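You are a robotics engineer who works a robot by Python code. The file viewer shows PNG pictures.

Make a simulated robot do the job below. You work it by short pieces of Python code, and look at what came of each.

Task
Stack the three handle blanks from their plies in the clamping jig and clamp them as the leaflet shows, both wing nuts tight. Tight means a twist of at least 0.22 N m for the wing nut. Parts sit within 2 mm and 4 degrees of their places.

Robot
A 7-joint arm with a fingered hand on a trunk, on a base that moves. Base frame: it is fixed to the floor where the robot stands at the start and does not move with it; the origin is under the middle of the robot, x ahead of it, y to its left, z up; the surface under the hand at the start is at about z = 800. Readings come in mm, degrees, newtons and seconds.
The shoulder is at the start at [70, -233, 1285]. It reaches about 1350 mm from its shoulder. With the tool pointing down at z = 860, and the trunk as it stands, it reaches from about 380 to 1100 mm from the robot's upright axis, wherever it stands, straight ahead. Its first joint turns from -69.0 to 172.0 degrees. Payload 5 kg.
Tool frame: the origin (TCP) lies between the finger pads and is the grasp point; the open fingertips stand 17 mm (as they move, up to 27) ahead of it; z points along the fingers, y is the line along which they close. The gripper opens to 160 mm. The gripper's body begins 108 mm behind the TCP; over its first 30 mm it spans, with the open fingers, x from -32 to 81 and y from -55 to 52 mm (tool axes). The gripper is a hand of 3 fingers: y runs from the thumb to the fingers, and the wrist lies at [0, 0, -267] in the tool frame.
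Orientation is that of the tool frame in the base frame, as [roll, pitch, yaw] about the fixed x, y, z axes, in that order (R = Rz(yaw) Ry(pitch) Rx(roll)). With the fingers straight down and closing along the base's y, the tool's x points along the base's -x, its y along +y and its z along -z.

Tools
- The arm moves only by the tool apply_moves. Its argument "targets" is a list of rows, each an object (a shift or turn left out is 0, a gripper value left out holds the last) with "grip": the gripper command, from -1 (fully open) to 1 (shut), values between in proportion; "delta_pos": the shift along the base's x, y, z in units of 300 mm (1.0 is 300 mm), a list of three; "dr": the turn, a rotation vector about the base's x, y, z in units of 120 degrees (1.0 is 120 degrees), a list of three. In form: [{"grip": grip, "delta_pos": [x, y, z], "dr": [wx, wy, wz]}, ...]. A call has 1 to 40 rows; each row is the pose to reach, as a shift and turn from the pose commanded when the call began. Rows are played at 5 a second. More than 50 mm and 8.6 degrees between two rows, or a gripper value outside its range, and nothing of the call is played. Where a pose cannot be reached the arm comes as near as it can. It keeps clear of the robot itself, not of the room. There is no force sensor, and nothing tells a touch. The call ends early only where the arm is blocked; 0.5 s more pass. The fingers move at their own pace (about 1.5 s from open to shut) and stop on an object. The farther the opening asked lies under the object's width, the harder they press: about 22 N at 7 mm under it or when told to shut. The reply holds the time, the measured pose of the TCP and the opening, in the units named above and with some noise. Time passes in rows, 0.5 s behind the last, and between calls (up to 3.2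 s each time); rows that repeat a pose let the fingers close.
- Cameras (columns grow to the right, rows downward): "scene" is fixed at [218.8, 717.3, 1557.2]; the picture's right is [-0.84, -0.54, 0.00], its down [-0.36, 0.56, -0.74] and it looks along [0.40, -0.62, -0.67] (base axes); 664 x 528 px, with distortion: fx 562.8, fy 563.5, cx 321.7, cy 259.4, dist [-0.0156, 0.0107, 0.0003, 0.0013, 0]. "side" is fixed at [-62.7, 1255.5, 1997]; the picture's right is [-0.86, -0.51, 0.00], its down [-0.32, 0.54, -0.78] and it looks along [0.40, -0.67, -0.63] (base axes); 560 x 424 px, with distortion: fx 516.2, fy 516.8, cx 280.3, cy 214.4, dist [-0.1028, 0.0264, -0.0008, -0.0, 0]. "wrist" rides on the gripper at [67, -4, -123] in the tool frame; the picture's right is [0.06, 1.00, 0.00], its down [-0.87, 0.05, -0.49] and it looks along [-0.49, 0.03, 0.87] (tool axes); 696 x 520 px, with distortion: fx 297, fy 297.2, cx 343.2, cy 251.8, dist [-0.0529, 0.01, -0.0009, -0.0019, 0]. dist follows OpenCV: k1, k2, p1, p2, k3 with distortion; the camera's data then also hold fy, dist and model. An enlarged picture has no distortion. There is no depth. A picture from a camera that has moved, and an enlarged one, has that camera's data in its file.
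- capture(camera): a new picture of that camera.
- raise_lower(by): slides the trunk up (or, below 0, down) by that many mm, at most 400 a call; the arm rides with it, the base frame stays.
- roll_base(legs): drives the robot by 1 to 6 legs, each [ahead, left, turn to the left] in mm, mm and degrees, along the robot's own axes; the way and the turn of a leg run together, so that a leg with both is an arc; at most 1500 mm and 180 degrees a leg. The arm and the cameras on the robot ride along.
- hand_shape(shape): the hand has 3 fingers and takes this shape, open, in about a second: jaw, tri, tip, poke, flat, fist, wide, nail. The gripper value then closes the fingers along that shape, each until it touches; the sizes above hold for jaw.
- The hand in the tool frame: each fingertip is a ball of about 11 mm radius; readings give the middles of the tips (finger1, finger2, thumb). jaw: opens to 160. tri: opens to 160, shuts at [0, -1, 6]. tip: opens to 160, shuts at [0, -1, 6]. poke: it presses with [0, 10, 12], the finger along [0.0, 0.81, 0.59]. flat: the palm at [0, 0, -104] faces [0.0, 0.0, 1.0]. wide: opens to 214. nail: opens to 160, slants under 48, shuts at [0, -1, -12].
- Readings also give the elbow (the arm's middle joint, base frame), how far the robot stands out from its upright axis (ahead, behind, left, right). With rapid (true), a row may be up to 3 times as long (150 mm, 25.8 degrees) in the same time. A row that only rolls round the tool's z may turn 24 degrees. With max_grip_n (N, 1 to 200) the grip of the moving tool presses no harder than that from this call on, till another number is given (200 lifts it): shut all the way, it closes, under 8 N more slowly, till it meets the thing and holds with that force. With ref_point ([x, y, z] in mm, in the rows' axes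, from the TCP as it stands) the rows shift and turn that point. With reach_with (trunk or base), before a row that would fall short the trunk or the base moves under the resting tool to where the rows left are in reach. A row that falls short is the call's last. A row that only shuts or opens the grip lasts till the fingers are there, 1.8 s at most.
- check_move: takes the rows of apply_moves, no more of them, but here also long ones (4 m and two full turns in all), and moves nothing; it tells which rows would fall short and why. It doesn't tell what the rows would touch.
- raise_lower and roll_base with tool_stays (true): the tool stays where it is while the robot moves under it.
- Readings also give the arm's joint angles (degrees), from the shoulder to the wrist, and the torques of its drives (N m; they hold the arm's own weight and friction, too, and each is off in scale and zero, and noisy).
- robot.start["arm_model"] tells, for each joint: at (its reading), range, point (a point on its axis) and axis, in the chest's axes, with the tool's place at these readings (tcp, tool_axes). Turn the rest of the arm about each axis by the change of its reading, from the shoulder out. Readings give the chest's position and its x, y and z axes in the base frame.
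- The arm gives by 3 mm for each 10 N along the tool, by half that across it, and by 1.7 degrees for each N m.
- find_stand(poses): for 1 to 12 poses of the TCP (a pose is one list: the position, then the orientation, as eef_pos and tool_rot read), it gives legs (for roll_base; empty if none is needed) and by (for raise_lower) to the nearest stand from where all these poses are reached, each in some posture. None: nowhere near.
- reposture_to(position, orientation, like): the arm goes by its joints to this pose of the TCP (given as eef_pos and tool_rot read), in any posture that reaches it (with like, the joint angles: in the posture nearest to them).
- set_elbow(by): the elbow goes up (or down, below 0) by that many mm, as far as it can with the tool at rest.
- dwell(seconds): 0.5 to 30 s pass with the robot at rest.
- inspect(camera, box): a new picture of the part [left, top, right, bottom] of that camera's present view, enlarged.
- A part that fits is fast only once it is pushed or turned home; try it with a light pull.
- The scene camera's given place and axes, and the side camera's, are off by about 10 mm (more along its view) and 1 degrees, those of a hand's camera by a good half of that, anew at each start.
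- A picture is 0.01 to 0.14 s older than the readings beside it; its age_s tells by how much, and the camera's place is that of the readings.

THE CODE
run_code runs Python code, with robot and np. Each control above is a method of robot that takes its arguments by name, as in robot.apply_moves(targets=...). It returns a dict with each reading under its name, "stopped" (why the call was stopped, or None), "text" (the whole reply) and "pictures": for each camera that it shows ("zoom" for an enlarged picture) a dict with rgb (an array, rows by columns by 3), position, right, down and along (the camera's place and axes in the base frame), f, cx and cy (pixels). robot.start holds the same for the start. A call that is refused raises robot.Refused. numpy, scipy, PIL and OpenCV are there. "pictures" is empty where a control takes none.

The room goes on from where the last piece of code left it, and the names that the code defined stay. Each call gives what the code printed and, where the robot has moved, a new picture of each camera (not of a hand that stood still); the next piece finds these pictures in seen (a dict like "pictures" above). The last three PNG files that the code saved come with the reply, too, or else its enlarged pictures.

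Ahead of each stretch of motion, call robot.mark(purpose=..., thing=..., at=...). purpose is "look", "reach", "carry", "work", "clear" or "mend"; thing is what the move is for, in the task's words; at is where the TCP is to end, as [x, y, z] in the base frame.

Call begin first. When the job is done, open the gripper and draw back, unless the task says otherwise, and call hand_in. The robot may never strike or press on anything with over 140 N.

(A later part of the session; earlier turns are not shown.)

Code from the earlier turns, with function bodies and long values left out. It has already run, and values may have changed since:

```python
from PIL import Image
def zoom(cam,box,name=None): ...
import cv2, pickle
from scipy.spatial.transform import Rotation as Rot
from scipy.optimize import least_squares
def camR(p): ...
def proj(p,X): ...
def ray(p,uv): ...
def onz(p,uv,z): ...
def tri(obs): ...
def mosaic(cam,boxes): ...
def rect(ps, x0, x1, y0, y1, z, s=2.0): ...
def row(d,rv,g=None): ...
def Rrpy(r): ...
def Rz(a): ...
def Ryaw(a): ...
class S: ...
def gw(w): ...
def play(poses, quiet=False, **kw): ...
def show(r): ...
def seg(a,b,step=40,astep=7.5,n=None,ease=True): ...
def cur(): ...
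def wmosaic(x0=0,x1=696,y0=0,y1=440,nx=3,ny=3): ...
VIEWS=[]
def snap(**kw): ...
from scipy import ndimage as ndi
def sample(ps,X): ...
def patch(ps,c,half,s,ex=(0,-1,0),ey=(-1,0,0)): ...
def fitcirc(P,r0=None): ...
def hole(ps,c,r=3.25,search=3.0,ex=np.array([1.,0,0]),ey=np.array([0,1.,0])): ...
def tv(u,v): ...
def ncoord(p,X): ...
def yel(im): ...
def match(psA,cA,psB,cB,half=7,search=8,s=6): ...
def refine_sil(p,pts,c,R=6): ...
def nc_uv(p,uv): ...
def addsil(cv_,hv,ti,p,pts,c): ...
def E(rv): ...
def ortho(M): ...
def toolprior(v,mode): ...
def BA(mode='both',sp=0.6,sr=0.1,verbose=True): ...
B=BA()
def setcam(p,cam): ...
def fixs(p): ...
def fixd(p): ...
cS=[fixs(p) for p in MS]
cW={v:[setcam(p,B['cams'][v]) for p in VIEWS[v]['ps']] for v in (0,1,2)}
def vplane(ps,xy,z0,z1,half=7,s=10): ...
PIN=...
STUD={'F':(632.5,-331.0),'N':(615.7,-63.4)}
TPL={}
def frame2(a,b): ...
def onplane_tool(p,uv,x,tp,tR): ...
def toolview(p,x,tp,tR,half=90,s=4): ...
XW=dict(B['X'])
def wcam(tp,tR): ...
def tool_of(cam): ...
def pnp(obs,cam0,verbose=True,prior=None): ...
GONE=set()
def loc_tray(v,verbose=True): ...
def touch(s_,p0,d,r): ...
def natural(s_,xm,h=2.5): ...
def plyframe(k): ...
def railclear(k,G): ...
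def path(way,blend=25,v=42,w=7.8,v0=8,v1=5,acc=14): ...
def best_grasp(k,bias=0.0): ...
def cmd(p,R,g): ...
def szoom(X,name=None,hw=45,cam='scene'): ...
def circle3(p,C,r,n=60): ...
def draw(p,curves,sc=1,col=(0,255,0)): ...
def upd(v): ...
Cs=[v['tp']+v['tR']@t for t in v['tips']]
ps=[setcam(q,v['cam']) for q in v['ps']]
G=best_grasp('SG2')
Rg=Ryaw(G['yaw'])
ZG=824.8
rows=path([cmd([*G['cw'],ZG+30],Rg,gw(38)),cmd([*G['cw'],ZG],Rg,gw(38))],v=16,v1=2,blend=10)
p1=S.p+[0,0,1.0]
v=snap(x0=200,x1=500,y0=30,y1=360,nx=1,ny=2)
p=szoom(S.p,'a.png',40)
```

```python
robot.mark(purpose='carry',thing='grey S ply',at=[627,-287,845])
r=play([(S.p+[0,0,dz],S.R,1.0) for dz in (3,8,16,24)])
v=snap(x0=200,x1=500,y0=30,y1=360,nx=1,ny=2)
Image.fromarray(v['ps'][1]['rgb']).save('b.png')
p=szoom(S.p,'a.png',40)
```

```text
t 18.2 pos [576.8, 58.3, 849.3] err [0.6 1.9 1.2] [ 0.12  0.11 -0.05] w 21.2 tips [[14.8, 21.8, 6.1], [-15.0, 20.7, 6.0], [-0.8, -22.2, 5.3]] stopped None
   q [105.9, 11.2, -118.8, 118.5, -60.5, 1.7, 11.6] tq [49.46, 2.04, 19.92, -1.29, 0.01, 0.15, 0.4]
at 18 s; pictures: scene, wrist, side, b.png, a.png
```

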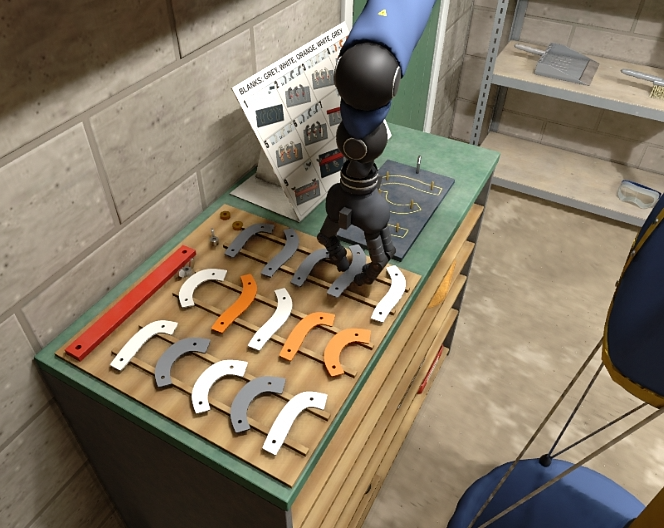

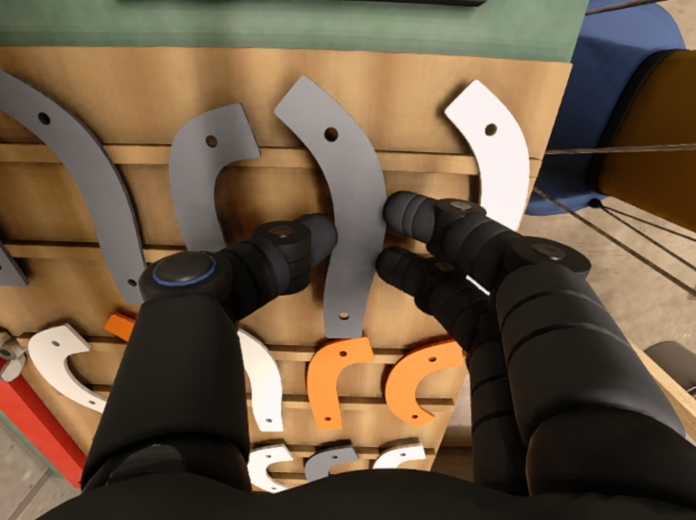

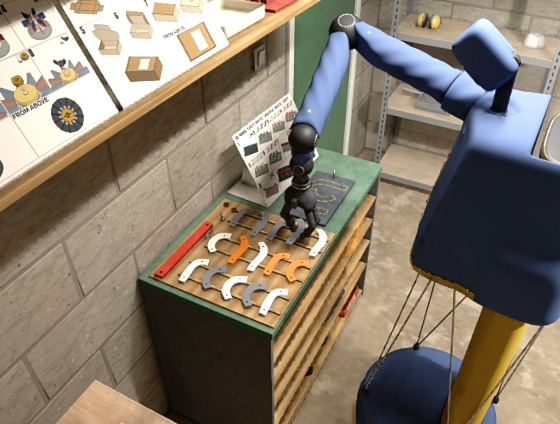

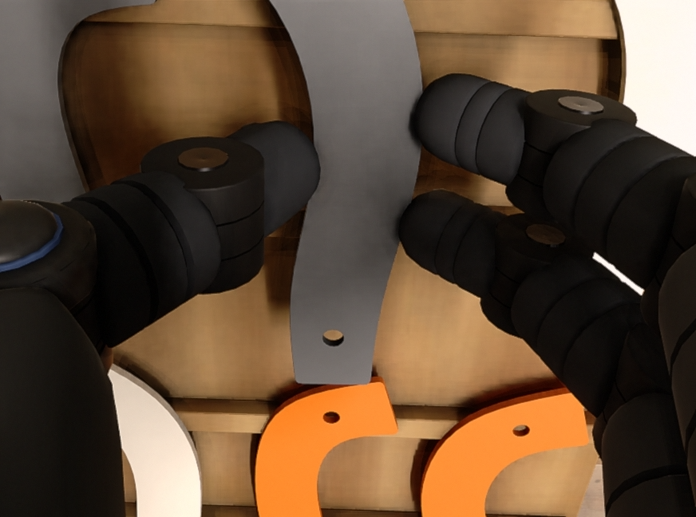

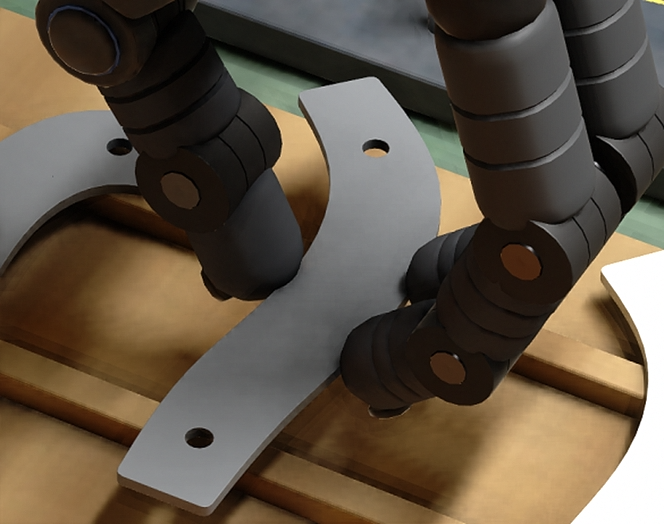

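```python
def goodhole(h): return h is not None and 2.8<h[1]<3.35 and h[2]<0.11
def held(v,pred,nrm_t=np.array([0,0,-1.]),r=3.05,search=4,verbose=True,side=False):
    """pred: hole places in the tool frame; returns measured ones (tool frame)"""
    tp,tR=v['tp'],v['tR'];ps=[setcam(q,v['cam']) for q in v['ps']];out=[]
    ex,ey=tR[:,0],tR[:,1]
    for i,t in enumerate(pred):
        X=tp+tR@t;hw=hole(ps,X,r=r,search=search,ex=ex,ey=ey)
        key=('sz',i)
        if key not in v: v[key]=szoom(X,hw=16)
        hs_=hole([v[key]],hw[0] if goodhole(hw) else X,r=r,search=search+1,ex=ex,ey=ey)
        info=[None if h is None else (round(h[1],2),round(h[2],2)) for h in (hw,hs_)]
        if goodhole(hw) and goodhole(hs_):
            A=np.zeros((3,3));b=np.zeros(3)
            for C,h in ((ps[0]['position'],hw),(v[key]['position'],hs_)):
                d=h[0]-C;d/=np.linalg.norm(d);M=np.eye(3)-np.outer(d,d);A+=M;b+=M@C
            Y=np.linalg.solve(A,b);d=hw[0]-ps[0]['position'];d/=np.linalg.norm(d);gap=np.linalg.norm(np.cross(d,Y-ps[0]['position']))
            Y=ps[0]['position']+d*(d@(Y-ps[0]['position']));how='both gap %.2f'%gap
        elif goodhole(hw): Y=hw[0];how='wrist only'
        elif goodhole(hs_): Y=hs_[0];how='scene only'
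        else: Y=X;how='NONE'
        out.append(tR.T@(Y-tp))
        if verbose: print('  hole',i,how,info,'tool',out[-1].round(2),'world',Y.round(2))
    if verbose: print('  spacing',np.linalg.norm(out[0]-out[1]).round(2))
    return out
GONE.add('SG2')
v0=VIEWS[-2];loc_tray(v0);pred=[v0['tR'].T@(XW['SG2'+q]-v0['tp']) for q in 'ab']
ps=[setcam(q,v0['cam']) for q in v0['ps']]
print('at grip',[(v0['tR'].T@(hole(ps,XW['SG2'+q],r=3.05,search=4)[0]-v0['tp'])).round(2) for q in 'ab'])
v=VIEWS[-1];loc_tray(v);HT=held(v,pred)
Image.fromarray(np.zeros((8,8,3),np.uint8)).save('a.png')
```

```text
marks 2 {'COb': 0.0, 'JOb': 0.0} 
 true-read [ 0.68 -0.2   0.3 ] true-cmd [0.86 0.88 2.92] [ 0.07 -0.11  0.07]
at grip [array([-54.4 ,  -2.97,   7.48]), array([ 47.94, -14.91,   7.47])]
marks 3 {'COb': 0.02, 'JOb': 0.02, 'SW2b': 0.01} 
 true-read [ 0.22 -0.16  0.16] true-cmd [0.64 1.47 1.08] [ 0.   -0.01  0.09]
  hole 0 both gap 0.19 [(np.float64(3.06), np.float64(0.04)), (np.float64(3.07), np.float64(0.02))] tool [-54.45  -3.4    8.08] world [578.08 112.41 841.09]
  hole 1 both gap 0.17 [(np.float64(3.03), np.float64(0.02)), (np.float64(3.09), np.float64(0.02))] tool [ 47.99 -14.67   8.67] world [593.52  10.51 840.59]
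  spacing 103.06
at 18 s; pictures: a.png
```

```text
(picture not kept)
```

```python
ZJ=814.6;ZPIN=837.6;ZST=860.0
def place_pose(HT,s_,zh,roll=0,pitch=0,up_t=np.array([0,0,-1.]),pins=None,th=3.0):
    a,b=HT;e=(b-a)/np.linalg.norm(b-a);up=up_t-e*(up_t@e);up/=np.linalg.norm(up);Ft=np.c_[e,np.cross(up,e),up]
    mid=(a+b)/2-up*th/2
    A,Bp=pins if pins is not None else (PIN[s_+'a'],PIN[s_+'b'])
    ew=np.r_[(Bp-A)/np.linalg.norm(Bp-A),0];Fw=np.c_[ew,np.cross([0,0,1],ew),[0,0,1]]@E([0,pitch,0])@E([roll,0,0])
    R=Fw@Ft.T;return np.r_[(A+Bp)/2,zh]-R@mid,R
def digits(dy):
    h=dy/2;k=(dy-39.4)/24.7;out=[]
    for x in (15,-15):
        t=np.array([x,h-0.5,6.2]);d=np.array([x,t[1]+18.5-0.8*k,-13.9-1.4*k]);p=np.array([x,52.5+6*k,-52-3*k])
        out+=[('f',t,d,11.2),('fm',d,p,12.5)]
    t=np.array([0,-h-0.5,5.0]);d=np.array([0,t[1]-11.3+0.9*k,-17-2.4*k]);p=np.array([0,-56.4-7.3*k,-50.2-3*k])
    return out+[('t',t,d,12.2),('tm',d,p,13.5)]
def clear_cyl(p,R,dy,xy,r,ztop):
    best=(1e9,None)
    for nm,a,b,rad in digits(dy):
        P=p+(a+np.linspace(0,1,25)[:,None]*(b-a))@R.T
        dr=np.maximum(np.linalg.norm(P[:,:2]-xy,axis=1)-r,0);dz=np.maximum(P[:,2]-ztop,0);d=np.hypot(dr,dz).min()-rad
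        if d<best[0]:best=(round(float(d),1),nm)
    return best
for roll in (0,-8,-12,-15,-18):
    for zh in (830,833):
        p,R=place_pose(HT,'S',zh,roll);print(roll,zh,p.round(1),[clear_cyl(p,R,dy,np.array(STUD['F']),3.8,ZST) for dy in (43,50,54)])
pS,RS=place_pose(HT,'S',843.5,-15)
def yawof(R): return np.degrees(np.arctan2(-R[1,0],-R[0,0]))%360
print(yawof(RS))
def check(rows):
    rr=[row(p-S.p,Rot.from_matrix(R@S.R.T).as_rotvec(degrees=True),g) for p,R,g in rows]
    print(len(rows),robot.check_move(targets=rr)['text'])
def mixR(Ra,Rb,t): return Rot.from_rotvec(Rot.from_matrix(Rb@Ra.T).as_rotvec()*t).as_matrix()@Ra
rows=path([(S.p+[0,0,55],S.R,1.0),cmd([pS[0],pS[1]+20,915],mixR(S.R,RS,0.97),1.0),cmd(pS+[0,0,25],RS,1.0),cmd(pS,RS,1.0)],blend=30)
check(rows)
```

```text
0 830 [ 632.  -287.2  839.9] [(-4.9, 'fm'), (-5.1, 'fm'), (-5.1, 'fm')]
0 833 [ 632.  -287.2  842.9] [(-4.6, 'fm'), (-5.1, 'fm'), (-5.1, 'fm')]
-8 830 [ 631.7 -285.7  841.1] [(-2.2, 'fm'), (-3.6, 'fm'), (-4.1, 'fm')]
-8 833 [ 631.7 -285.7  844.1] [(-1.7, 'fm'), (-2.8, 'fm'), (-3.1, 'fm')]
-12 830 [ 631.5 -285.   841.6] [(-0.2, 'fm'), (-1.6, 'fm'), (-2.1, 'fm')]
-12 833 [ 631.5 -285.   844.6] [(0.8, 'fm'), (-0.2, 'fm'), (-0.4, 'fm')]
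-15 830 [ 631.4 -284.4  842. ] [(1.7, 'fm'), (0.4, 'fm'), (-0.0, 'fm')]
-15 833 [ 631.4 -284.4  845. ] [(3.0, 'fm'), (2.2, 'fm'), (1.3, 'f')]
-18 830 [ 631.3 -283.7  842.3] [(3.9, 'fm'), (2.8, 'fm'), (2.3, 'f')]
-18 833 [ 631.3 -283.7  845.3] [(5.4, 'fm'), (4.1, 'f'), (3.1, 'f')]
186.0098377601536
18 every row is in reach
fingertips at the last pose, as now bent (base frame): [[648.0, -304.0, 855.0], [618.0, -307.0, 854.0], [629.0, -263.0, 844.0]]
at 18 s; pictures: scene, wrist, side
```

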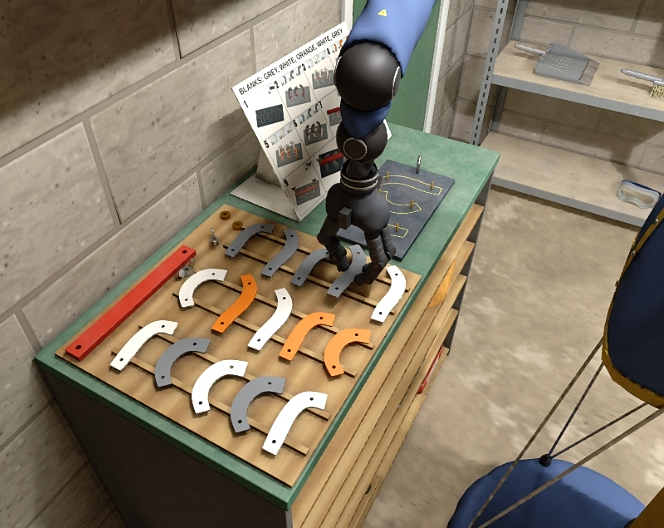

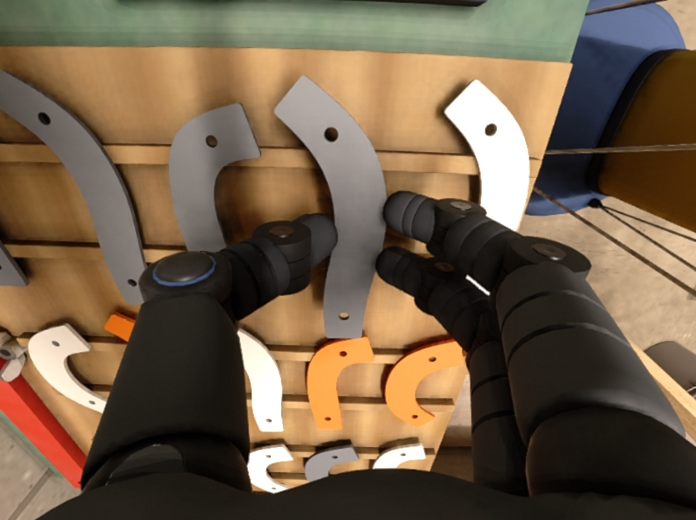

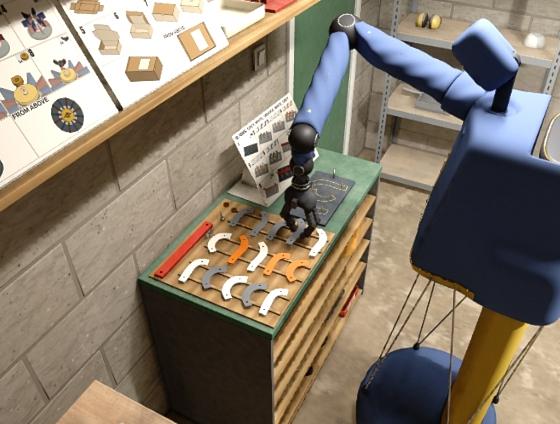

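```python
upd(v)
ROLL={'S':-17,'J':20,'C':0}
pS,RS=place_pose(HT,'S',845,ROLL['S'])
robot.mark(purpose='carry',thing='grey S ply',at=place_pose(HT,'S',833.5,ROLL['S'])[0].round(1).tolist())
rows=path([(S.p+[0,-5,55],mixR(S.R,RS,0.05),1.0),cmd([pS[0],pS[1]+15,905],mixR(S.R,RS,0.97),1.0),cmd(pS+[0,0,20],RS,1.0),cmd(pS,RS,1.0)],blend=30,v1=3)
r=play(rows)
v=snap(x0=100,x1=696,y0=0,y1=400,nx=3,ny=2)
p=szoom(S.p,'a.png',50)
```

```text
t 22.0 pos [628.9, -283.1, 857.7] err [-1.8  2.3  1.6] [ 0.03  0.44 -0.09] w 19.9 tips [[15.5, 20.7, 6.0], [-14.6, 19.7, 6.9], [-0.8, -22.2, 5.3]] stopped None
   q [114.0, 32.1, -134.9, 123.3, -69.3, -4.6, -101.7] tq [46.7, -5.96, 17.29, -0.51, -0.95, -0.08, 0.48]
at 22 s; pictures: scene, wrist, side, a.png
```

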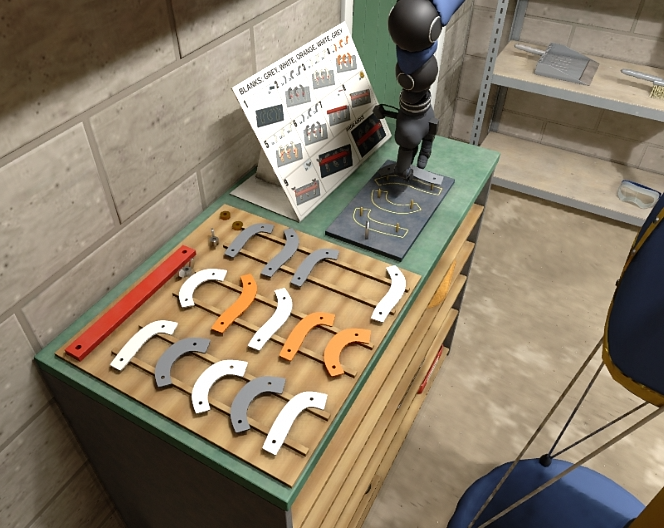

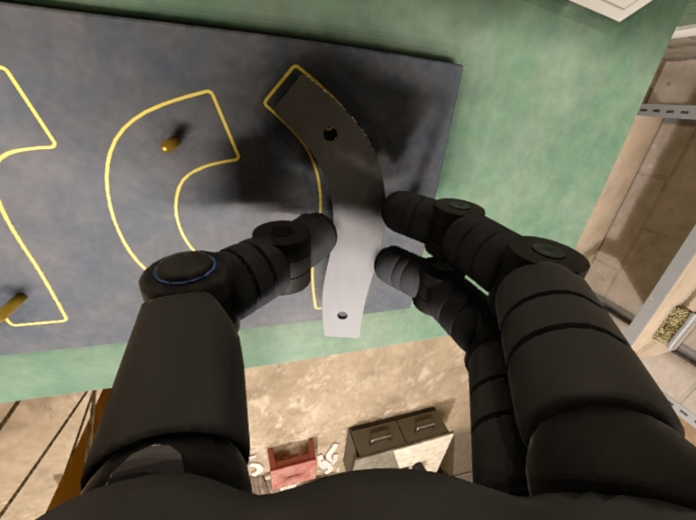

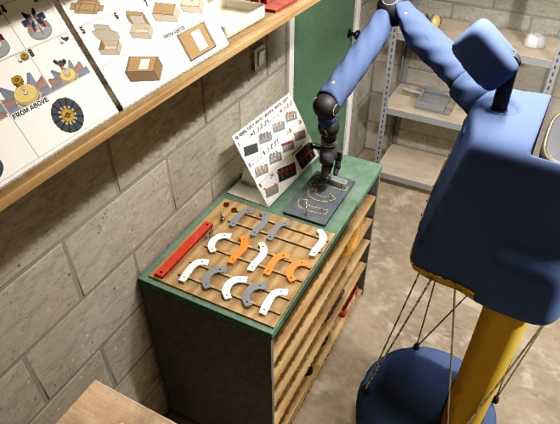

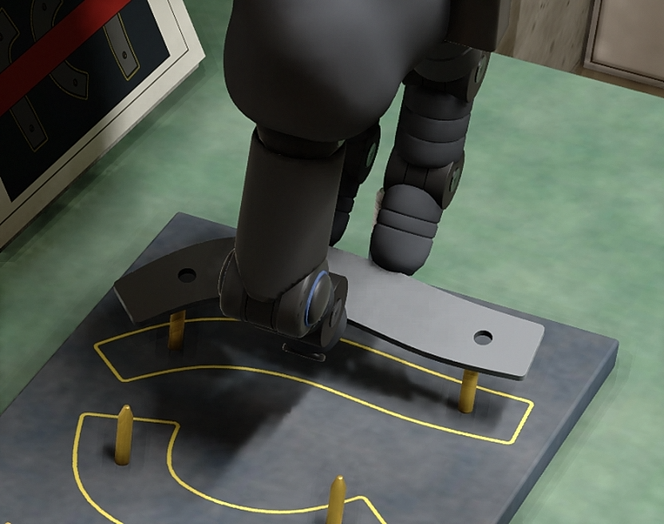

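```python
ZO=B['zjig']
def yelr(I): 
    I=I.astype(np.float32);return ((I[...,0]+I[...,1])/2-I[...,2])/(I.sum(-1)/3+40)*100
def ridge(ps,P,N,half=2.0,z=None):
    ts=np.arange(-half-1.2,half+1.21,0.1);X=np.zeros((len(P),len(ts),3));X[...,:2]=P[:,None]+ts[None,:,None]*N[:,None];X[...,2]=ZO
    I,ok=sample(ps,X);Y=ndi.gaussian_filter1d(yelr(I),1.0,axis=1);out=[]
    for i in range(len(P)):
        if not ok[i].all(): out.append(np.nan);continue
        y=Y[i];k=12+y[12:-12].argmax();l=y[k-12];r_=y[k+12];pk=y[k]
        if pk-max(l,r_)<18 or abs(l-r_)>0.3*(pk-min(l,r_)) or I[i,k,1]<0.82*I[i,k,0]: out.append(np.nan);continue
        w=np.clip(y[k-12:k+13]-(max(l,r_)+0.4*(pk-max(l,r_))),0,None);out.append((w*ts[k-12:k+13]).sum()/w.sum())
    return np.array(out)
OP=[];ON=[]
for s_ in 'JCS':
    o,e,n=frame2(PIN[s_+'a'],PIN[s_+'b']);T=TPL[s_];tg=np.roll(T,-6,0)-np.roll(T,6,0);tg/=np.linalg.norm(tg,axis=1)[:,None]
    nr=np.c_[tg[:,1],-tg[:,0]]
    if cv2.pointPolygonTest(T.astype(np.float32),tuple((T[50]+nr[50]).astype(float)),False)>0: nr=-nr
    curv=np.linalg.norm(np.roll(tg,-12,0)-np.roll(tg,12,0),axis=1);idx=[i for i in range(0,len(T),10) if curv[i]<0.4]
    W=lambda A:A[:,:1]*e+A[:,1:]*n
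    P=o+W(T[idx]+nr[idx]*1.2);N=W(nr[idx]);d=ridge(cW[0],P,N);d2=ridge(cS,P,N);k=np.isfinite(d)
    print(s_,len(P),k.sum(),'margin',(1.2+np.nanmean(d)).round(2),np.nanstd(d).round(2),'scene-wrist',np.nanmean(d2-d).round(2),np.nanstd(d2-d).round(2))
    OP.append(P[k]+d[k,None]*N[k]);ON.append(N[k])
OP=np.vstack(OP);ON=np.vstack(ON)
def loc_jig(v,verbose=True):
    tp,tR=toolprior(v,'both');cam0=wcam(tp,tR);cam=cam0
    for it in range(3):
        ps=[setcam(p,cam) for p in v['ps']];d=ridge(ps,OP,ON,half=2.5 if it==0 else 0.8);k=np.isfinite(d)
        if k.sum()<8: print('few outline points',k.sum());break
        X=np.c_[OP[k]+d[k,None]*ON[k],np.full(k.sum(),ZO)];dirs=(X-cam[1])@cam[0].T
        def f(x):
            R=E(x[3:])@tR;c=wcam(tp+x[:3],R);D=dirs@c[0];Y=c[1]+D*((ZO-c[1][2])/D[:,2])[:,None]
            return np.r_[((Y[:,:2]-OP[k])*ON[k]).sum(1)/0.25,x[:3]/0.6,x[3:]/0.1]
        o=least_squares(f,np.zeros(6),loss='soft_l1',f_scale=1.0);o=least_squares(f,o.x,loss='cauchy',f_scale=1.5);cam=wcam(tp+o.x[:3],E(o.x[3:])@tR)
    v['cam']=cam;v['tp'],v['tR']=tool_of(cam)
    if verbose and k.sum()>=8: print('outline pts',k.sum(),'res',(np.median(np.abs(f(o.x)[:-6]))*0.25).round(2),'sd',np.sqrt(np.diag(np.linalg.inv(o.jac.T@o.jac))).round(2),'\n true-read',o.x.round(2),'true-cmd',(v['tp']-v['cp']).round(2),Rot.from_matrix(v['tR']@v['cR'].T).as_rotvec(degrees=True).round(2))
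v=VIEWS[-1];loc_jig(v);HT2=held(v,HT)
print(PIN['Sa'],PIN['Sb'])
ps=[setcam(q,v['cam']) for q in v['ps']]
ims=[patch(q,v['tp']+v['tR']@t,7,14,v['tR'][:,0],v['tR'][:,1]) for i,t in enumerate(HT2) for q in (ps,[v[('sz',i)]])]
Image.fromarray(np.clip(np.hstack(ims)*1.5,0,255).astype(np.uint8)).save('a.png')
```

```text
J 134 117 margin 2.29 0.08 scene-wrist -0.0 0.03
C 122 117 margin 2.27 0.31 scene-wrist -0.0 0.03
S 144 54 margin 2.31 0.16 scene-wrist 0.03 0.03
outline pts 92 res 0.02 sd [0.12 0.08 0.2  0.08 0.09 0.06] 
 true-read [-0.7   0.61 -0.26 -0.02 -0.01  0.  ] true-cmd [-2.31  2.56  1.49] [ 0.03  0.3  -0.11]
  hole 0 both gap 0.01 [(np.float64(3.05), np.float64(0.05)), (np.float64(3.14), np.float64(0.04))] tool [-54.38  -4.4    8.7 ] world [ 574.43 -286.7   846.25]
  hole 1 both gap 0.07 [(np.float64(2.88), np.float64(0.07)), (np.float64(3.14), np.float64(0.06))] tool [ 48.29 -14.97   9.5 ] world [ 675.61 -266.34  845.73]
  spacing 103.21
[ 577.54974785 -289.19405176] [ 678.31391139 -267.78742442]
at 22 s; pictures: a.png
```

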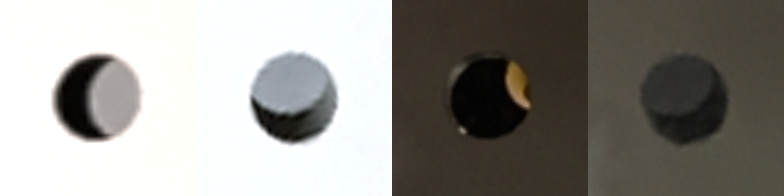

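```python
upd(v);HT=HT2
def pl(zh,g=1.0,s_='S'): 
    p,R=place_pose(HT,s_,zh,ROLL[s_]);return cmd(p,R,g)
r=play([pl(z) for z in (843.5,841.5,839,836,834,833.3)])
v=snap(x0=100,x1=480,y0=40,y1=360,nx=2,ny=2);loc_jig(v);HT2=held(v,HT)
ps=[setcam(q,v['cam']) for q in v['ps']]
ims=[patch(q,v['tp']+v['tR']@t,9,14,v['tR'][:,0],v['tR'][:,1]) for i,t in enumerate(HT) for q in (ps,[v[('sz',i)]])]
Image.fromarray(np.clip(np.hstack(ims)*1.3,0,255).astype(np.uint8)).save('a.png')
p=szoom(S.p,'b.png',45)
```

```text
t 23.5 pos [632.0, -283.8, 844.3] err [-1.5  3.1 -0.6] [ 0.1   0.35 -0.1 ] w 19.9 tips [[15.5, 20.7, 6.0], [-14.6, 19.7, 6.9], [-0.8, -22.2, 5.3]] stopped None
   q [112.9, 32.1, -135.2, 122.6, -68.8, -6.0, -102.7] tq [47.44, -5.57, 17.34, -1.77, -1.19, -0.26, 0.39]
outline pts 62 res 0.02 sd [0.12 0.08 0.21 0.1  0.1  0.08] 
 true-read [-0.71 -0.45  0.69  0.02  0.   -0.  ] true-cmd [-1.61  2.48  0.41] [0.16 0.34 0.  ]
  hole 0 both gap 0.02 [(np.float64(3.15), np.float64(0.04)), (np.float64(3.13), np.float64(0.04))] tool [-54.45  -4.32   6.71] world [ 577.86 -288.47  835.6 ]
  hole 1 wrist only [(np.float64(3.22), np.float64(0.08)), (np.float64(3.67), np.float64(0.27))] tool [ 48.04 -15.27   9.5 ] world [ 678.7  -267.05  833.57]
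  spacing 103.11
at 23 s; pictures: scene, wrist, side, a.png, b.png
```

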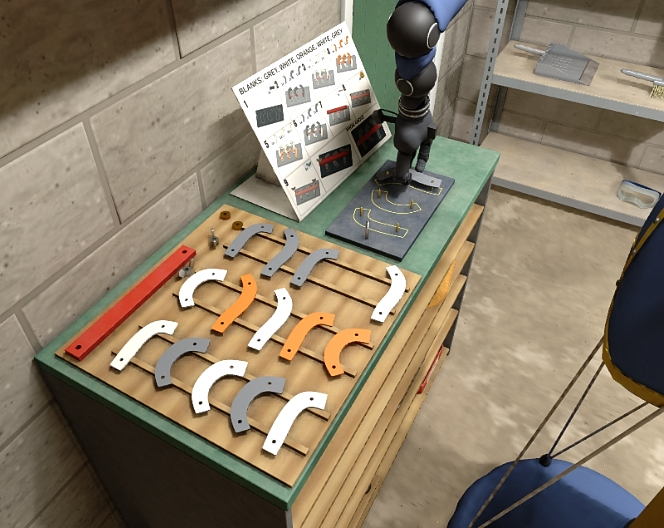

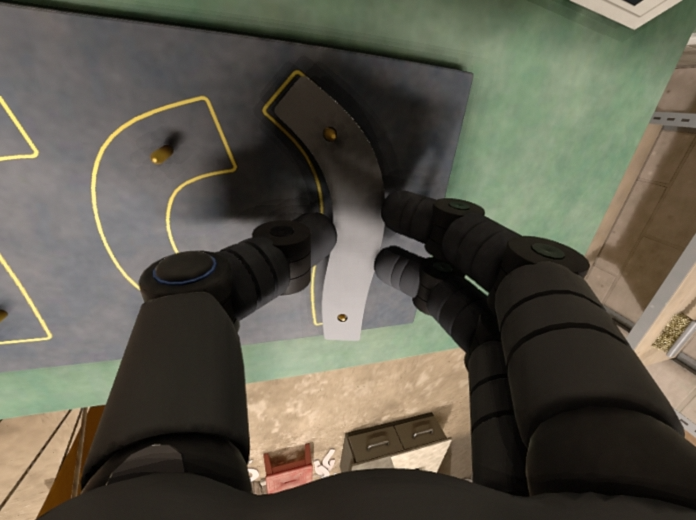

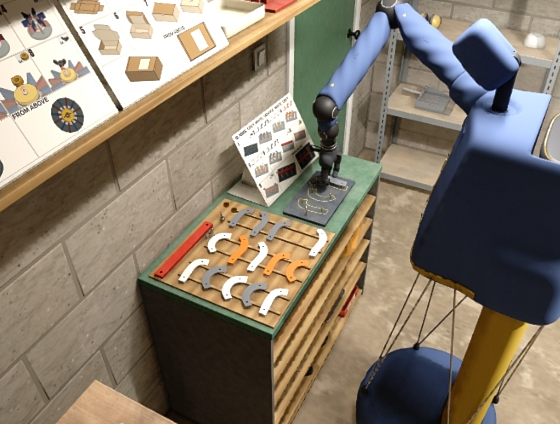

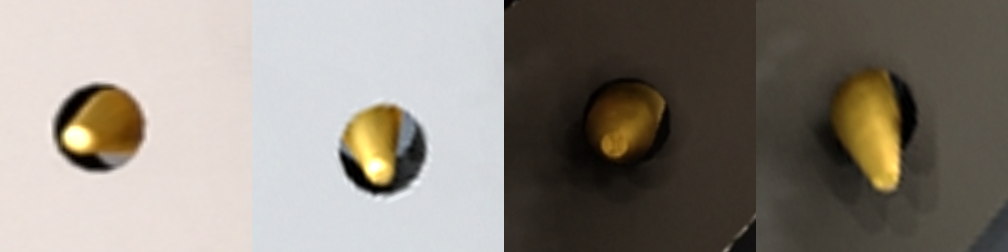

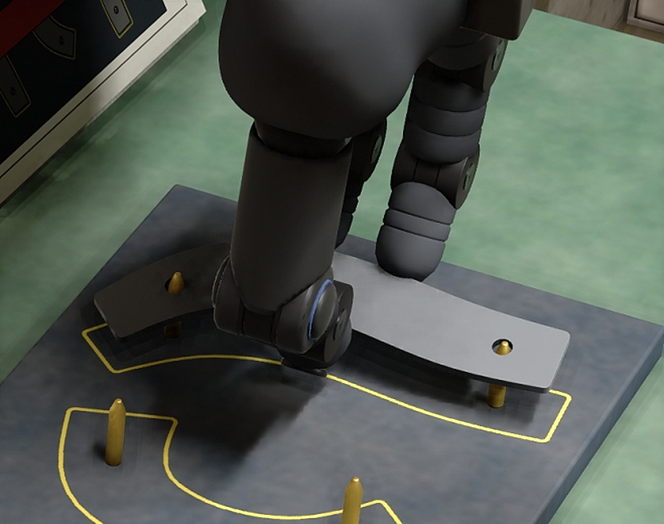

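```python
ZG=826.0
S.offT=np.array([1.0,1.5,1.6]);S.roffT=E([0.1,0.1,0])
def cmdT(p,R,g): return (np.array(p,float)-S.offT,S.roffT.T@R,g)
def release_and_go(k,w_rel=30,shift=(0,0,0),w_open=None,G=None,hover=22,name=None):
    G=G or best_grasp(k);Rg=Ryaw(G['yaw']);wo=w_open or G['w']+14
    robot.mark(purpose='clear',thing='ply',at=(S.p+[0,0,50]).round(1).tolist())
    p1=S.p+shift;g=gw(w_rel)
    rows=[(p1,S.R,g)]*2
    play(rows,quiet=True)
    robot.mark(purpose='reach',thing=name or 'ply',at=[*G['cw'].round(1).tolist(),ZG])
    d=np.r_[G['cw']-p1[:2],0];d/=np.linalg.norm(d)
    rows=path([(p1+[0,0,45],S.R,g),(np.r_[p1[:2],905]+d*25,mixR(S.R,Rg,0.06),g),cmdT(np.r_[G['cw'],895]-d*25,mixR(S.R,Rg,0.97),gw(wo)),cmdT([*G['cw'],ZG+hover+20],Rg,gw(wo)),cmdT([*G['cw'],ZG+hover],Rg,gw(wo))],blend=22,v0=6,v1=4)
    r=play(rows);v=snap(x0=120,x1=580,y0=60,y1=400,nx=2,ny=2);loc_tray(v)
    return G,v
G,v=release_and_go('CG1',name='grey C ply')
p=szoom([625,-200,820],'a.png',70)
```

```text
t 29.8 pos [730.8, 372.8, 847.5] err [-0.6  1.9  1.1] [0.11 0.   0.18] w 40.8 tips [[15.0, 31.7, 7.4], [-14.8, 30.7, 7.6], [-0.3, -32.6, 5.9]] stopped None
   q [97.8, -19.2, -113.1, 64.7, -69.5, 17.0, -10.2] tq [54.42, 5.16, 18.72, -5.16, -0.1, -0.04, 0.44]
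marks 3 {'CG1b': 0.01, 'CW1b': 0.0, 'JW1b': 0.0} 
 true-read [ 2.23 -0.97  0.65] true-cmd [1.7  0.85 1.82] [ 0.06 -0.04  0.04]
at 30 s; pictures: scene, wrist, side, a.png
```

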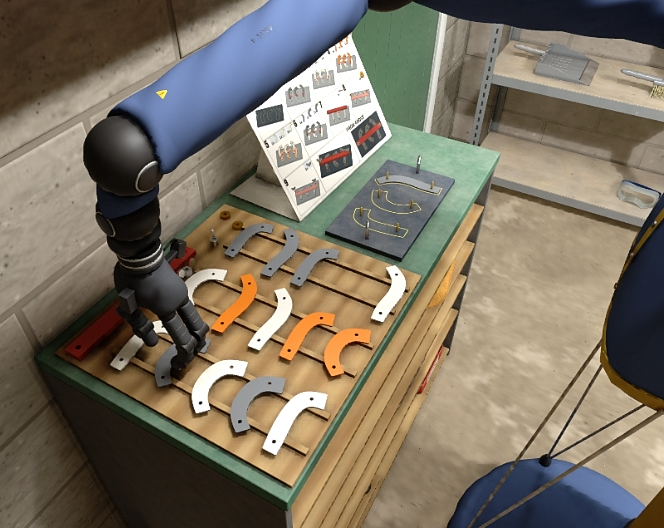

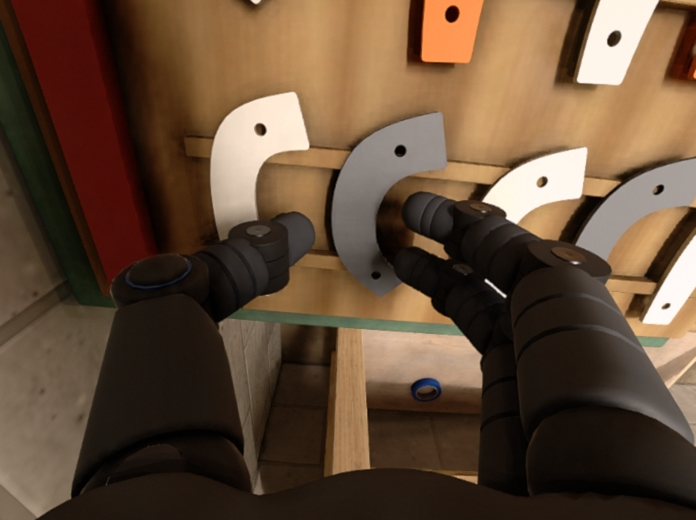

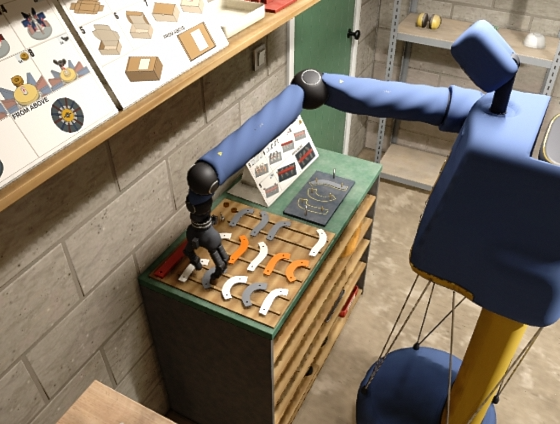

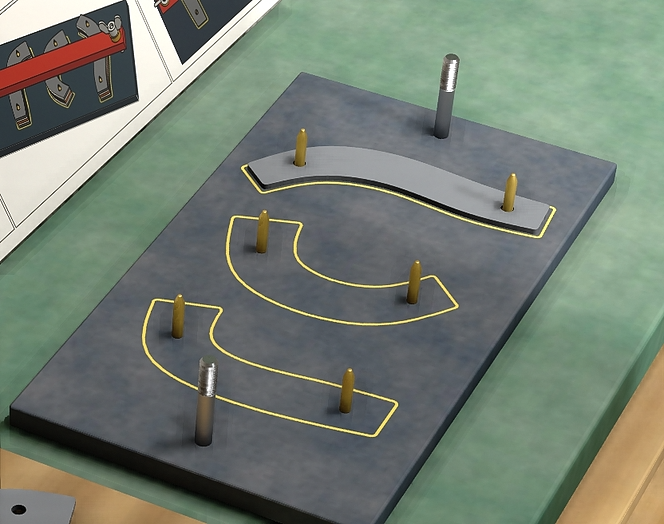

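```python
def grasp(G,v,wo=None,F=5,dxy=(0,0)):
    upd(v);S.offT=S.off.copy();S.roffT=S.roff.copy()
    Rg=Ryaw(G['yaw']);g=S.g if wo is None else gw(wo);c=G['cw']+dxy
    rows=[cmd([*c,ZG+dz],Rg,g) for dz in (18,11,5,1.5,0)]+[cmd([*G['cw'],ZG],Rg,1.0)]*4
    r=play(rows,max_grip_n=F)
    v=snap(x0=130,x1=560,y0=60,y1=360,nx=2,ny=2);GONE.add(G['k']);loc_tray(v)
    ps=[setcam(q,v['cam']) for q in v['ps']];HT=[]
    for q in 'ab':
        h=hole(ps,XW[G['k']+q],r=3.05,search=6);ok=goodhole(h)
        HT.append(v['tR'].T@((h[0] if ok else XW[G['k']+q])-v['tp']));print('  ',q,ok,HT[-1].round(2),'moved',(h[0]-XW[G['k']+q]).round(1) if ok else None)
    print('  tcp z',v['tp'][2].round(2));return HT,v
S.offJ=np.array([-1.9,2.5,1.0]);S.roffJ=E([0.1,0.3,-0.05])
def cmdJ(p,R,g): return (np.array(p,float)-S.offJ,S.roffJ.T@R,g)
def carry(HT,s_,name,zh=845,roll=None):
    roll=ROLL[s_] if roll is None else roll
    HT=[t+[0,0,0.9] for t in HT]
    pS,RS=place_pose(HT,s_,zh,roll)
    robot.mark(purpose='carry',thing=name,at=(pS-[0,0,12]).round(1).tolist())
    d=np.r_[pS[:2]-S.p[:2],0];d/=np.linalg.norm(d);p0=S.p.copy()
    rows=[(p0+[0,0,3],S.R,1.0)]
    S_p=S.p;S.p=p0+[0,0,3]
    rows+=path([(p0+[0,0,40],S.R,1.0),(np.r_[p0[:2],897]+d*25,mixR(S.R,RS,0.06),1.0),cmdJ(np.r_[pS[:2],903]-d*20,mixR(S.R,RS,0.97),1.0),cmdJ(pS+[0,0,20],RS,1.0),cmdJ(pS,RS,1.0)],blend=22,v0=5,v1=3)
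    S.p=S_p
    r=play(rows)
    v=snap(x0=60,x1=640,y0=0,y1=400,nx=3,ny=2);loc_jig(v);HT=held(v,HT)
    print('  pins',PIN[s_+'a'].round(2),PIN[s_+'b'].round(2))
    return HT,v
HT,v=grasp(G,v)
if 21<S.last['width']<32: HT,v=carry(HT,'C','grey C ply')
p=szoom(S.p,'a.png',50)
```

```text
t 32.6 pos [730.1, 372.1, 827.0] err [-0.6  0.5  2.8] [ 0.06 -0.04  0.21] w 26.9 tips [[14.9, 27.4, 5.6], [-15.2, 21.8, 5.7], [0.7, -23.3, 4.9]] stopped None
   q [96.2, -19.7, -114.0, 63.6, -68.7, 16.3, -10.6] tq [51.86, 5.11, 17.36, -5.69, 0.13, -0.35, 0.44]
too few marks ['JW1b']
Traceback (most recent call last):
  File "code35", line 28, in <module>
    HT,v=grasp(G,v)
         ~~~~~^^^^^
  File "code35", line 7, in grasp
    ps=[setcam(q,v['cam']) for q in v['ps']];HT=[]
                 ~^^^^^^^
KeyError: 'cam'
at 33 s; pictures: scene, wrist, side, 187_zoom.png, 188_zoom.png, 189_zoom.png
```

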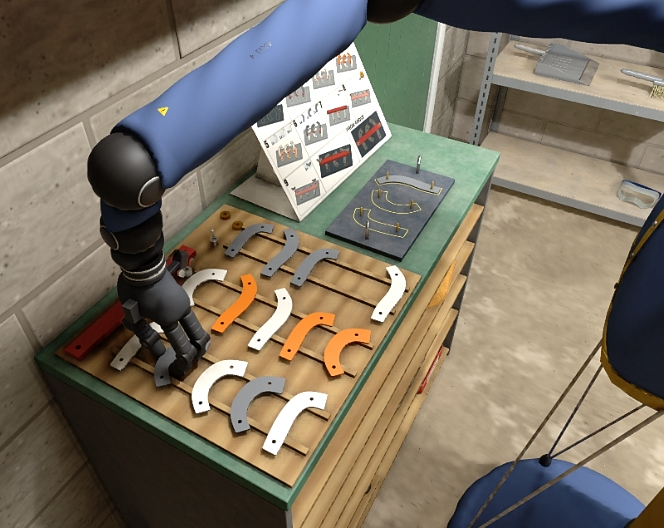

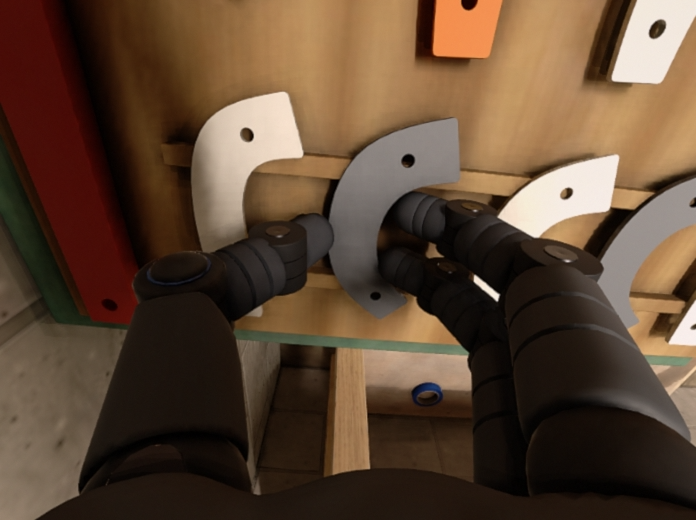

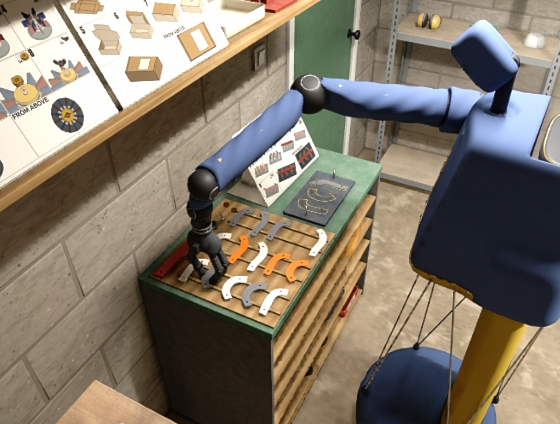

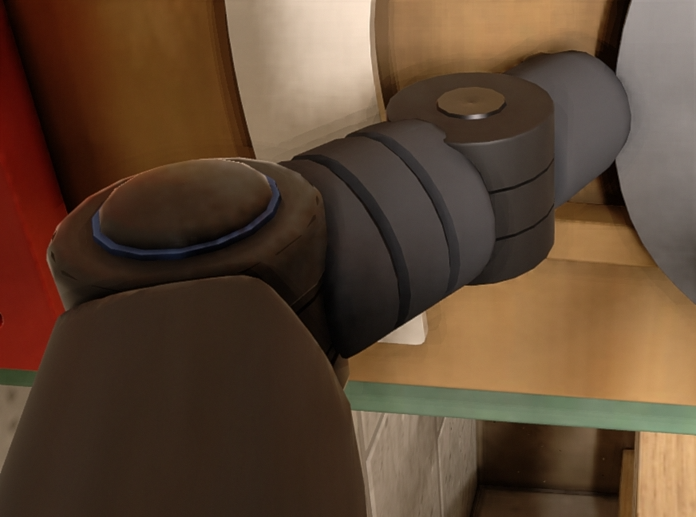

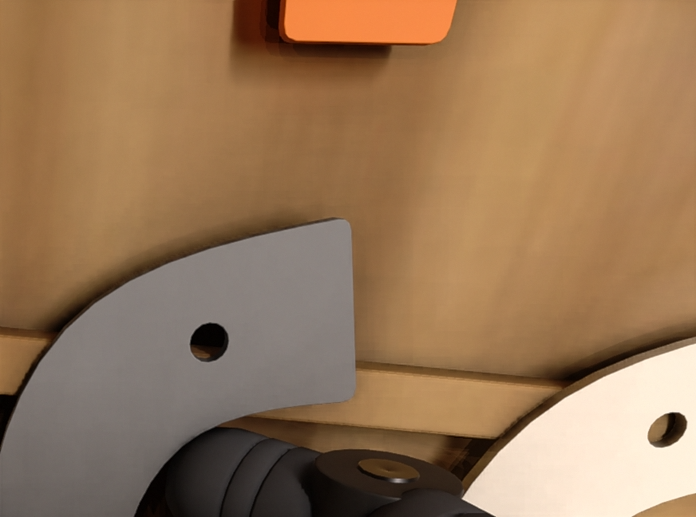

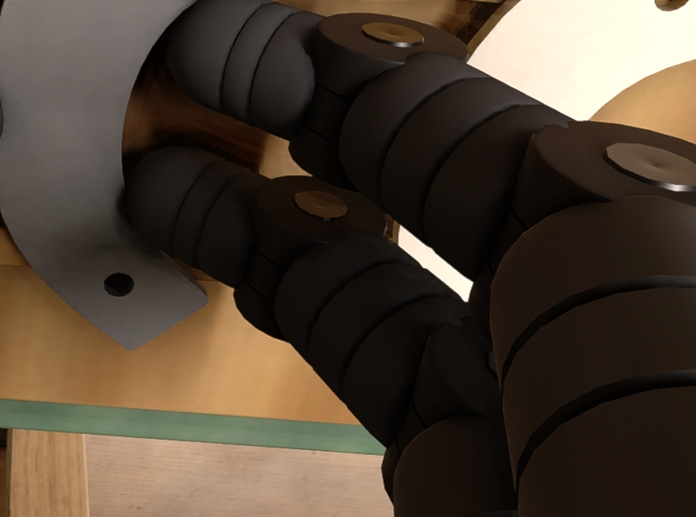

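```python
S.dread=np.array([1.5,-0.7,0.4])
def loc_tray(v,verbose=True):
    tp,tR=toolprior(v,'both');cam=wcam(tp+S.dread*(1 if tp[1]>250 else 0.3),tR);cam0=cam;nm=[];e=np.zeros(0);obs=[]
    for it in range(2):
        ps=[setcam(p,cam) for p in v['ps']];obs=[];nm=[]
        for k,X in XW.items():
            if k[0] not in 'JCS' or k[:-1] in GONE or np.linalg.norm(X-cam[1])>380: continue
            h=hole(ps,X,r=3.05,search=3.5 if it==0 else 0)
            if h and 2.85<h[1]<3.3 and h[2]<0.09 and h[3]<22: obs.append((X,ncoord(ps[0],h[0])));nm.append(k)
        if len(obs)<1: print('no marks');break
        cam,e=pnp(obs,cam0,prior=(1.0,0.15))
    v['cam']=cam;v['tp'],v['tR']=tool_of(cam);v['obs']=dict(zip(nm,obs))
    if verbose: print('marks',len(nm),dict(zip(nm,e.round(2).tolist())),'\n true-read',(v['tp']-tp).round(2),'true-cmd',(v['tp']-v['cp']).round(2),Rot.from_matrix(v['tR']@v['cR'].T).as_rotvec(degrees=True).round(2))
    return v['tp'],v['tR']
def at_grip(G,v):
    GONE.add(G['k']);loc_tray(v)
    ps=[setcam(q,v['cam']) for q in v['ps']];HT=[]
    for q in 'ab':
        h=hole(ps,XW[G['k']+q],r=3.05,search=6);ok=goodhole(h)
        HT.append(v['tR'].T@((h[0] if ok else XW[G['k']+q])-v['tp']));print('  ',q,ok,HT[-1].round(2),'moved',(h[0]-XW[G['k']+q]).round(1) if ok else None)
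    print('  tcp z',v['tp'][2].round(2),'spacing',np.linalg.norm(HT[0]-HT[1]).round(2));return HT
def grasp(G,v,wo=None,F=5,dxy=(0,0)):
    upd(v);S.offT=S.off.copy();S.roffT=S.roff.copy()
    Rg=Ryaw(G['yaw']);g=S.g if wo is None else gw(wo);c=G['cw']+dxy
    rows=[cmd([*c,ZG+dz],Rg,g) for dz in (18,11,5,1.5,0)]+[cmd([*G['cw'],ZG],Rg,1.0)]*4
    r=play(rows,max_grip_n=F)
    v=snap(x0=110,x1=620,y0=10,y1=380,nx=2,ny=2)
    return at_grip(G,v),v
HT=at_grip(G,VIEWS[-1])
HT,v=carry(HT,'C','grey C ply')
p=szoom(S.p,'a.png',50)
```

```text
marks 1 {'JW1b': 0.0} 
 true-read [ 1.52 -0.4   0.47] true-cmd [1.84 0.34 3.36] [ 0.01 -0.09  0.18]
   a True [-37.94  13.9    7.91] moved [1.3 1.1 0. ]
   b True [38.9  20.44  7.96] moved [-0.9  0.5  0. ]
  tcp z 827.55 spacing 77.12
t 37.8 pos [621.5, -185.4, 854.1] err [-0.8  0.5 -0.2] [-0.11  0.42 -0.15] w 26.1 tips [[15.1, 26.4, 5.6], [-14.3, 22.4, 6.1], [-0.4, -22.8, 3.6]] stopped None
   q [109.7, 36.5, -126.1, 122.8, -61.8, 0.5, -106.0] tq [47.29, -4.53, 19.41, -0.74, -0.04, 0.06, 0.4]
outline pts 128 res 0.02 sd [0.09 0.09 0.07 0.07 0.08 0.05] 
 true-read [-0.37  0.52  0.43  0.06  0.   -0.07] true-cmd [-1.36  1.02  1.03] [ 0.04  0.33 -0.31]
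  hole 0 both gap 0.05 [(np.float64(3.08), np.float64(0.04)), (np.float64(3.12), np.float64(0.03))] tool [-37.19  13.35   8.9 ] world [ 585.78 -202.98  846.47]
  hole 1 wrist only [(np.float64(3.1), np.float64(0.06)), None] tool [39.02 20.57  8.86] world [ 662.28 -200.13  846.53]
  spacing 76.55
  pins [ 584.96 -202.28] [ 661.38 -198.36]
at 38 s; pictures: scene, wrist, side, a.png
```

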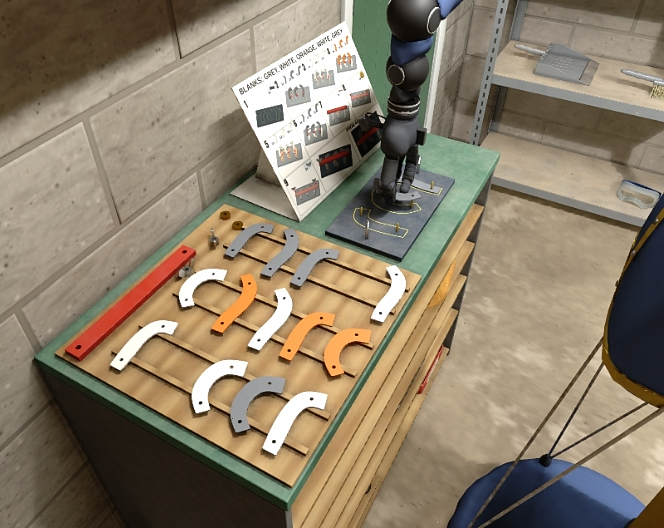

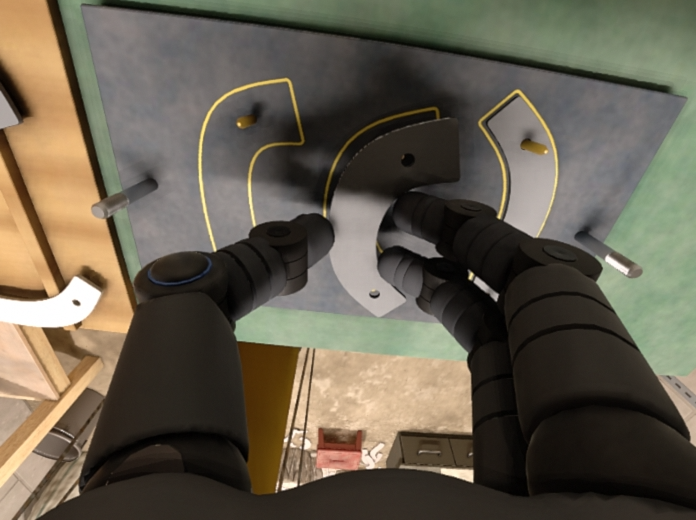

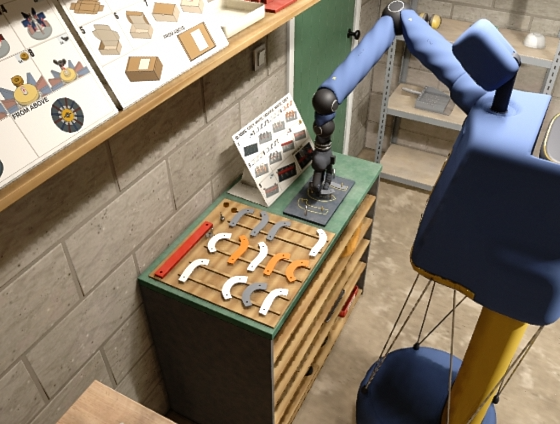

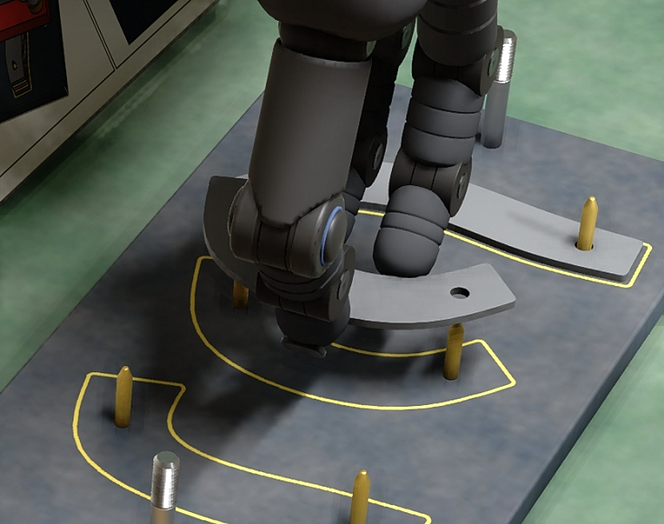

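```python
def insert(HT,v,s_,zend,roll=None,bias=(-0.3,0,0.6)):
    roll=ROLL[s_] if roll is None else roll
    upd(v);S.offJ=S.off.copy();S.roffJ=S.roff.copy()
    zs=[843.5,841.5,839,836.5]
    z=836.5
    while z-3.5>zend+0.5: z-=3.5;zs.append(z)
    zs.append(zend)
    rows=[]
    for z in zs:
        p,R=place_pose(HT,s_,z,roll);rows.append(cmd(p+np.array(bias),R,1.0))
    r=play(rows)
    v=snap(x0=100,x1=600,y0=40,y1=360,nx=2,ny=2);loc_jig(v);HT2=held(v,HT)
    ps=[setcam(q,v['cam']) for q in v['ps']]
    ims=[patch(q,v['tp']+v['tR']@t,12,10,v['tR'][:,0],v['tR'][:,1]) for i,t in enumerate(HT) for q in (ps,[v[('sz',i)]])]
    ims=[im*min(3,200/np.percentile(im,95)) for im in ims]
    Image.fromarray(np.clip(np.hstack(ims),0,255).astype(np.uint8)).save('a.png')
    szoom(S.p,'b.png',45);return v
v=insert(HT,v,'C',825)
```

```text
t 39.7 pos [619.8, -183.9, 837.6] err [-1.1  0.8  2.6] [-0.18  0.47 -0.05] w 24.3 tips [[15.1, 26.4, 5.6], [-15.3, 20.7, 6.1], [0.3, -18.7, 2.9]] stopped None
   q [105.7, 37.2, -123.1, 121.9, -64.1, -1.6, -107.7] tq [45.76, -5.71, 21.28, -0.1, 2.02, 0.05, 0.45]
outline pts 121 res 0.03 sd [0.07 0.09 0.07 0.09 0.08 0.05] 
 true-read [ 0.19  0.57 -0.21  0.1  -0.03 -0.07] true-cmd [-0.54  0.82  2.85] [-0.07  0.35 -0.2 ]
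  hole 0 NONE [(np.float64(3.2), np.float64(0.23)), (np.float64(3.32), np.float64(0.18))] tool [-37.19  13.35   8.9 ] world [ 585.5  -202.56  828.98]
  hole 1 wrist only [(np.float64(3.27), np.float64(0.09)), (np.float64(3.65), np.float64(0.28))] tool [38.28 20.45  8.86] world [ 661.2  -198.49  828.93]
  spacing 75.8
at 40 s; pictures: scene, wrist, side, a.png, b.png
```

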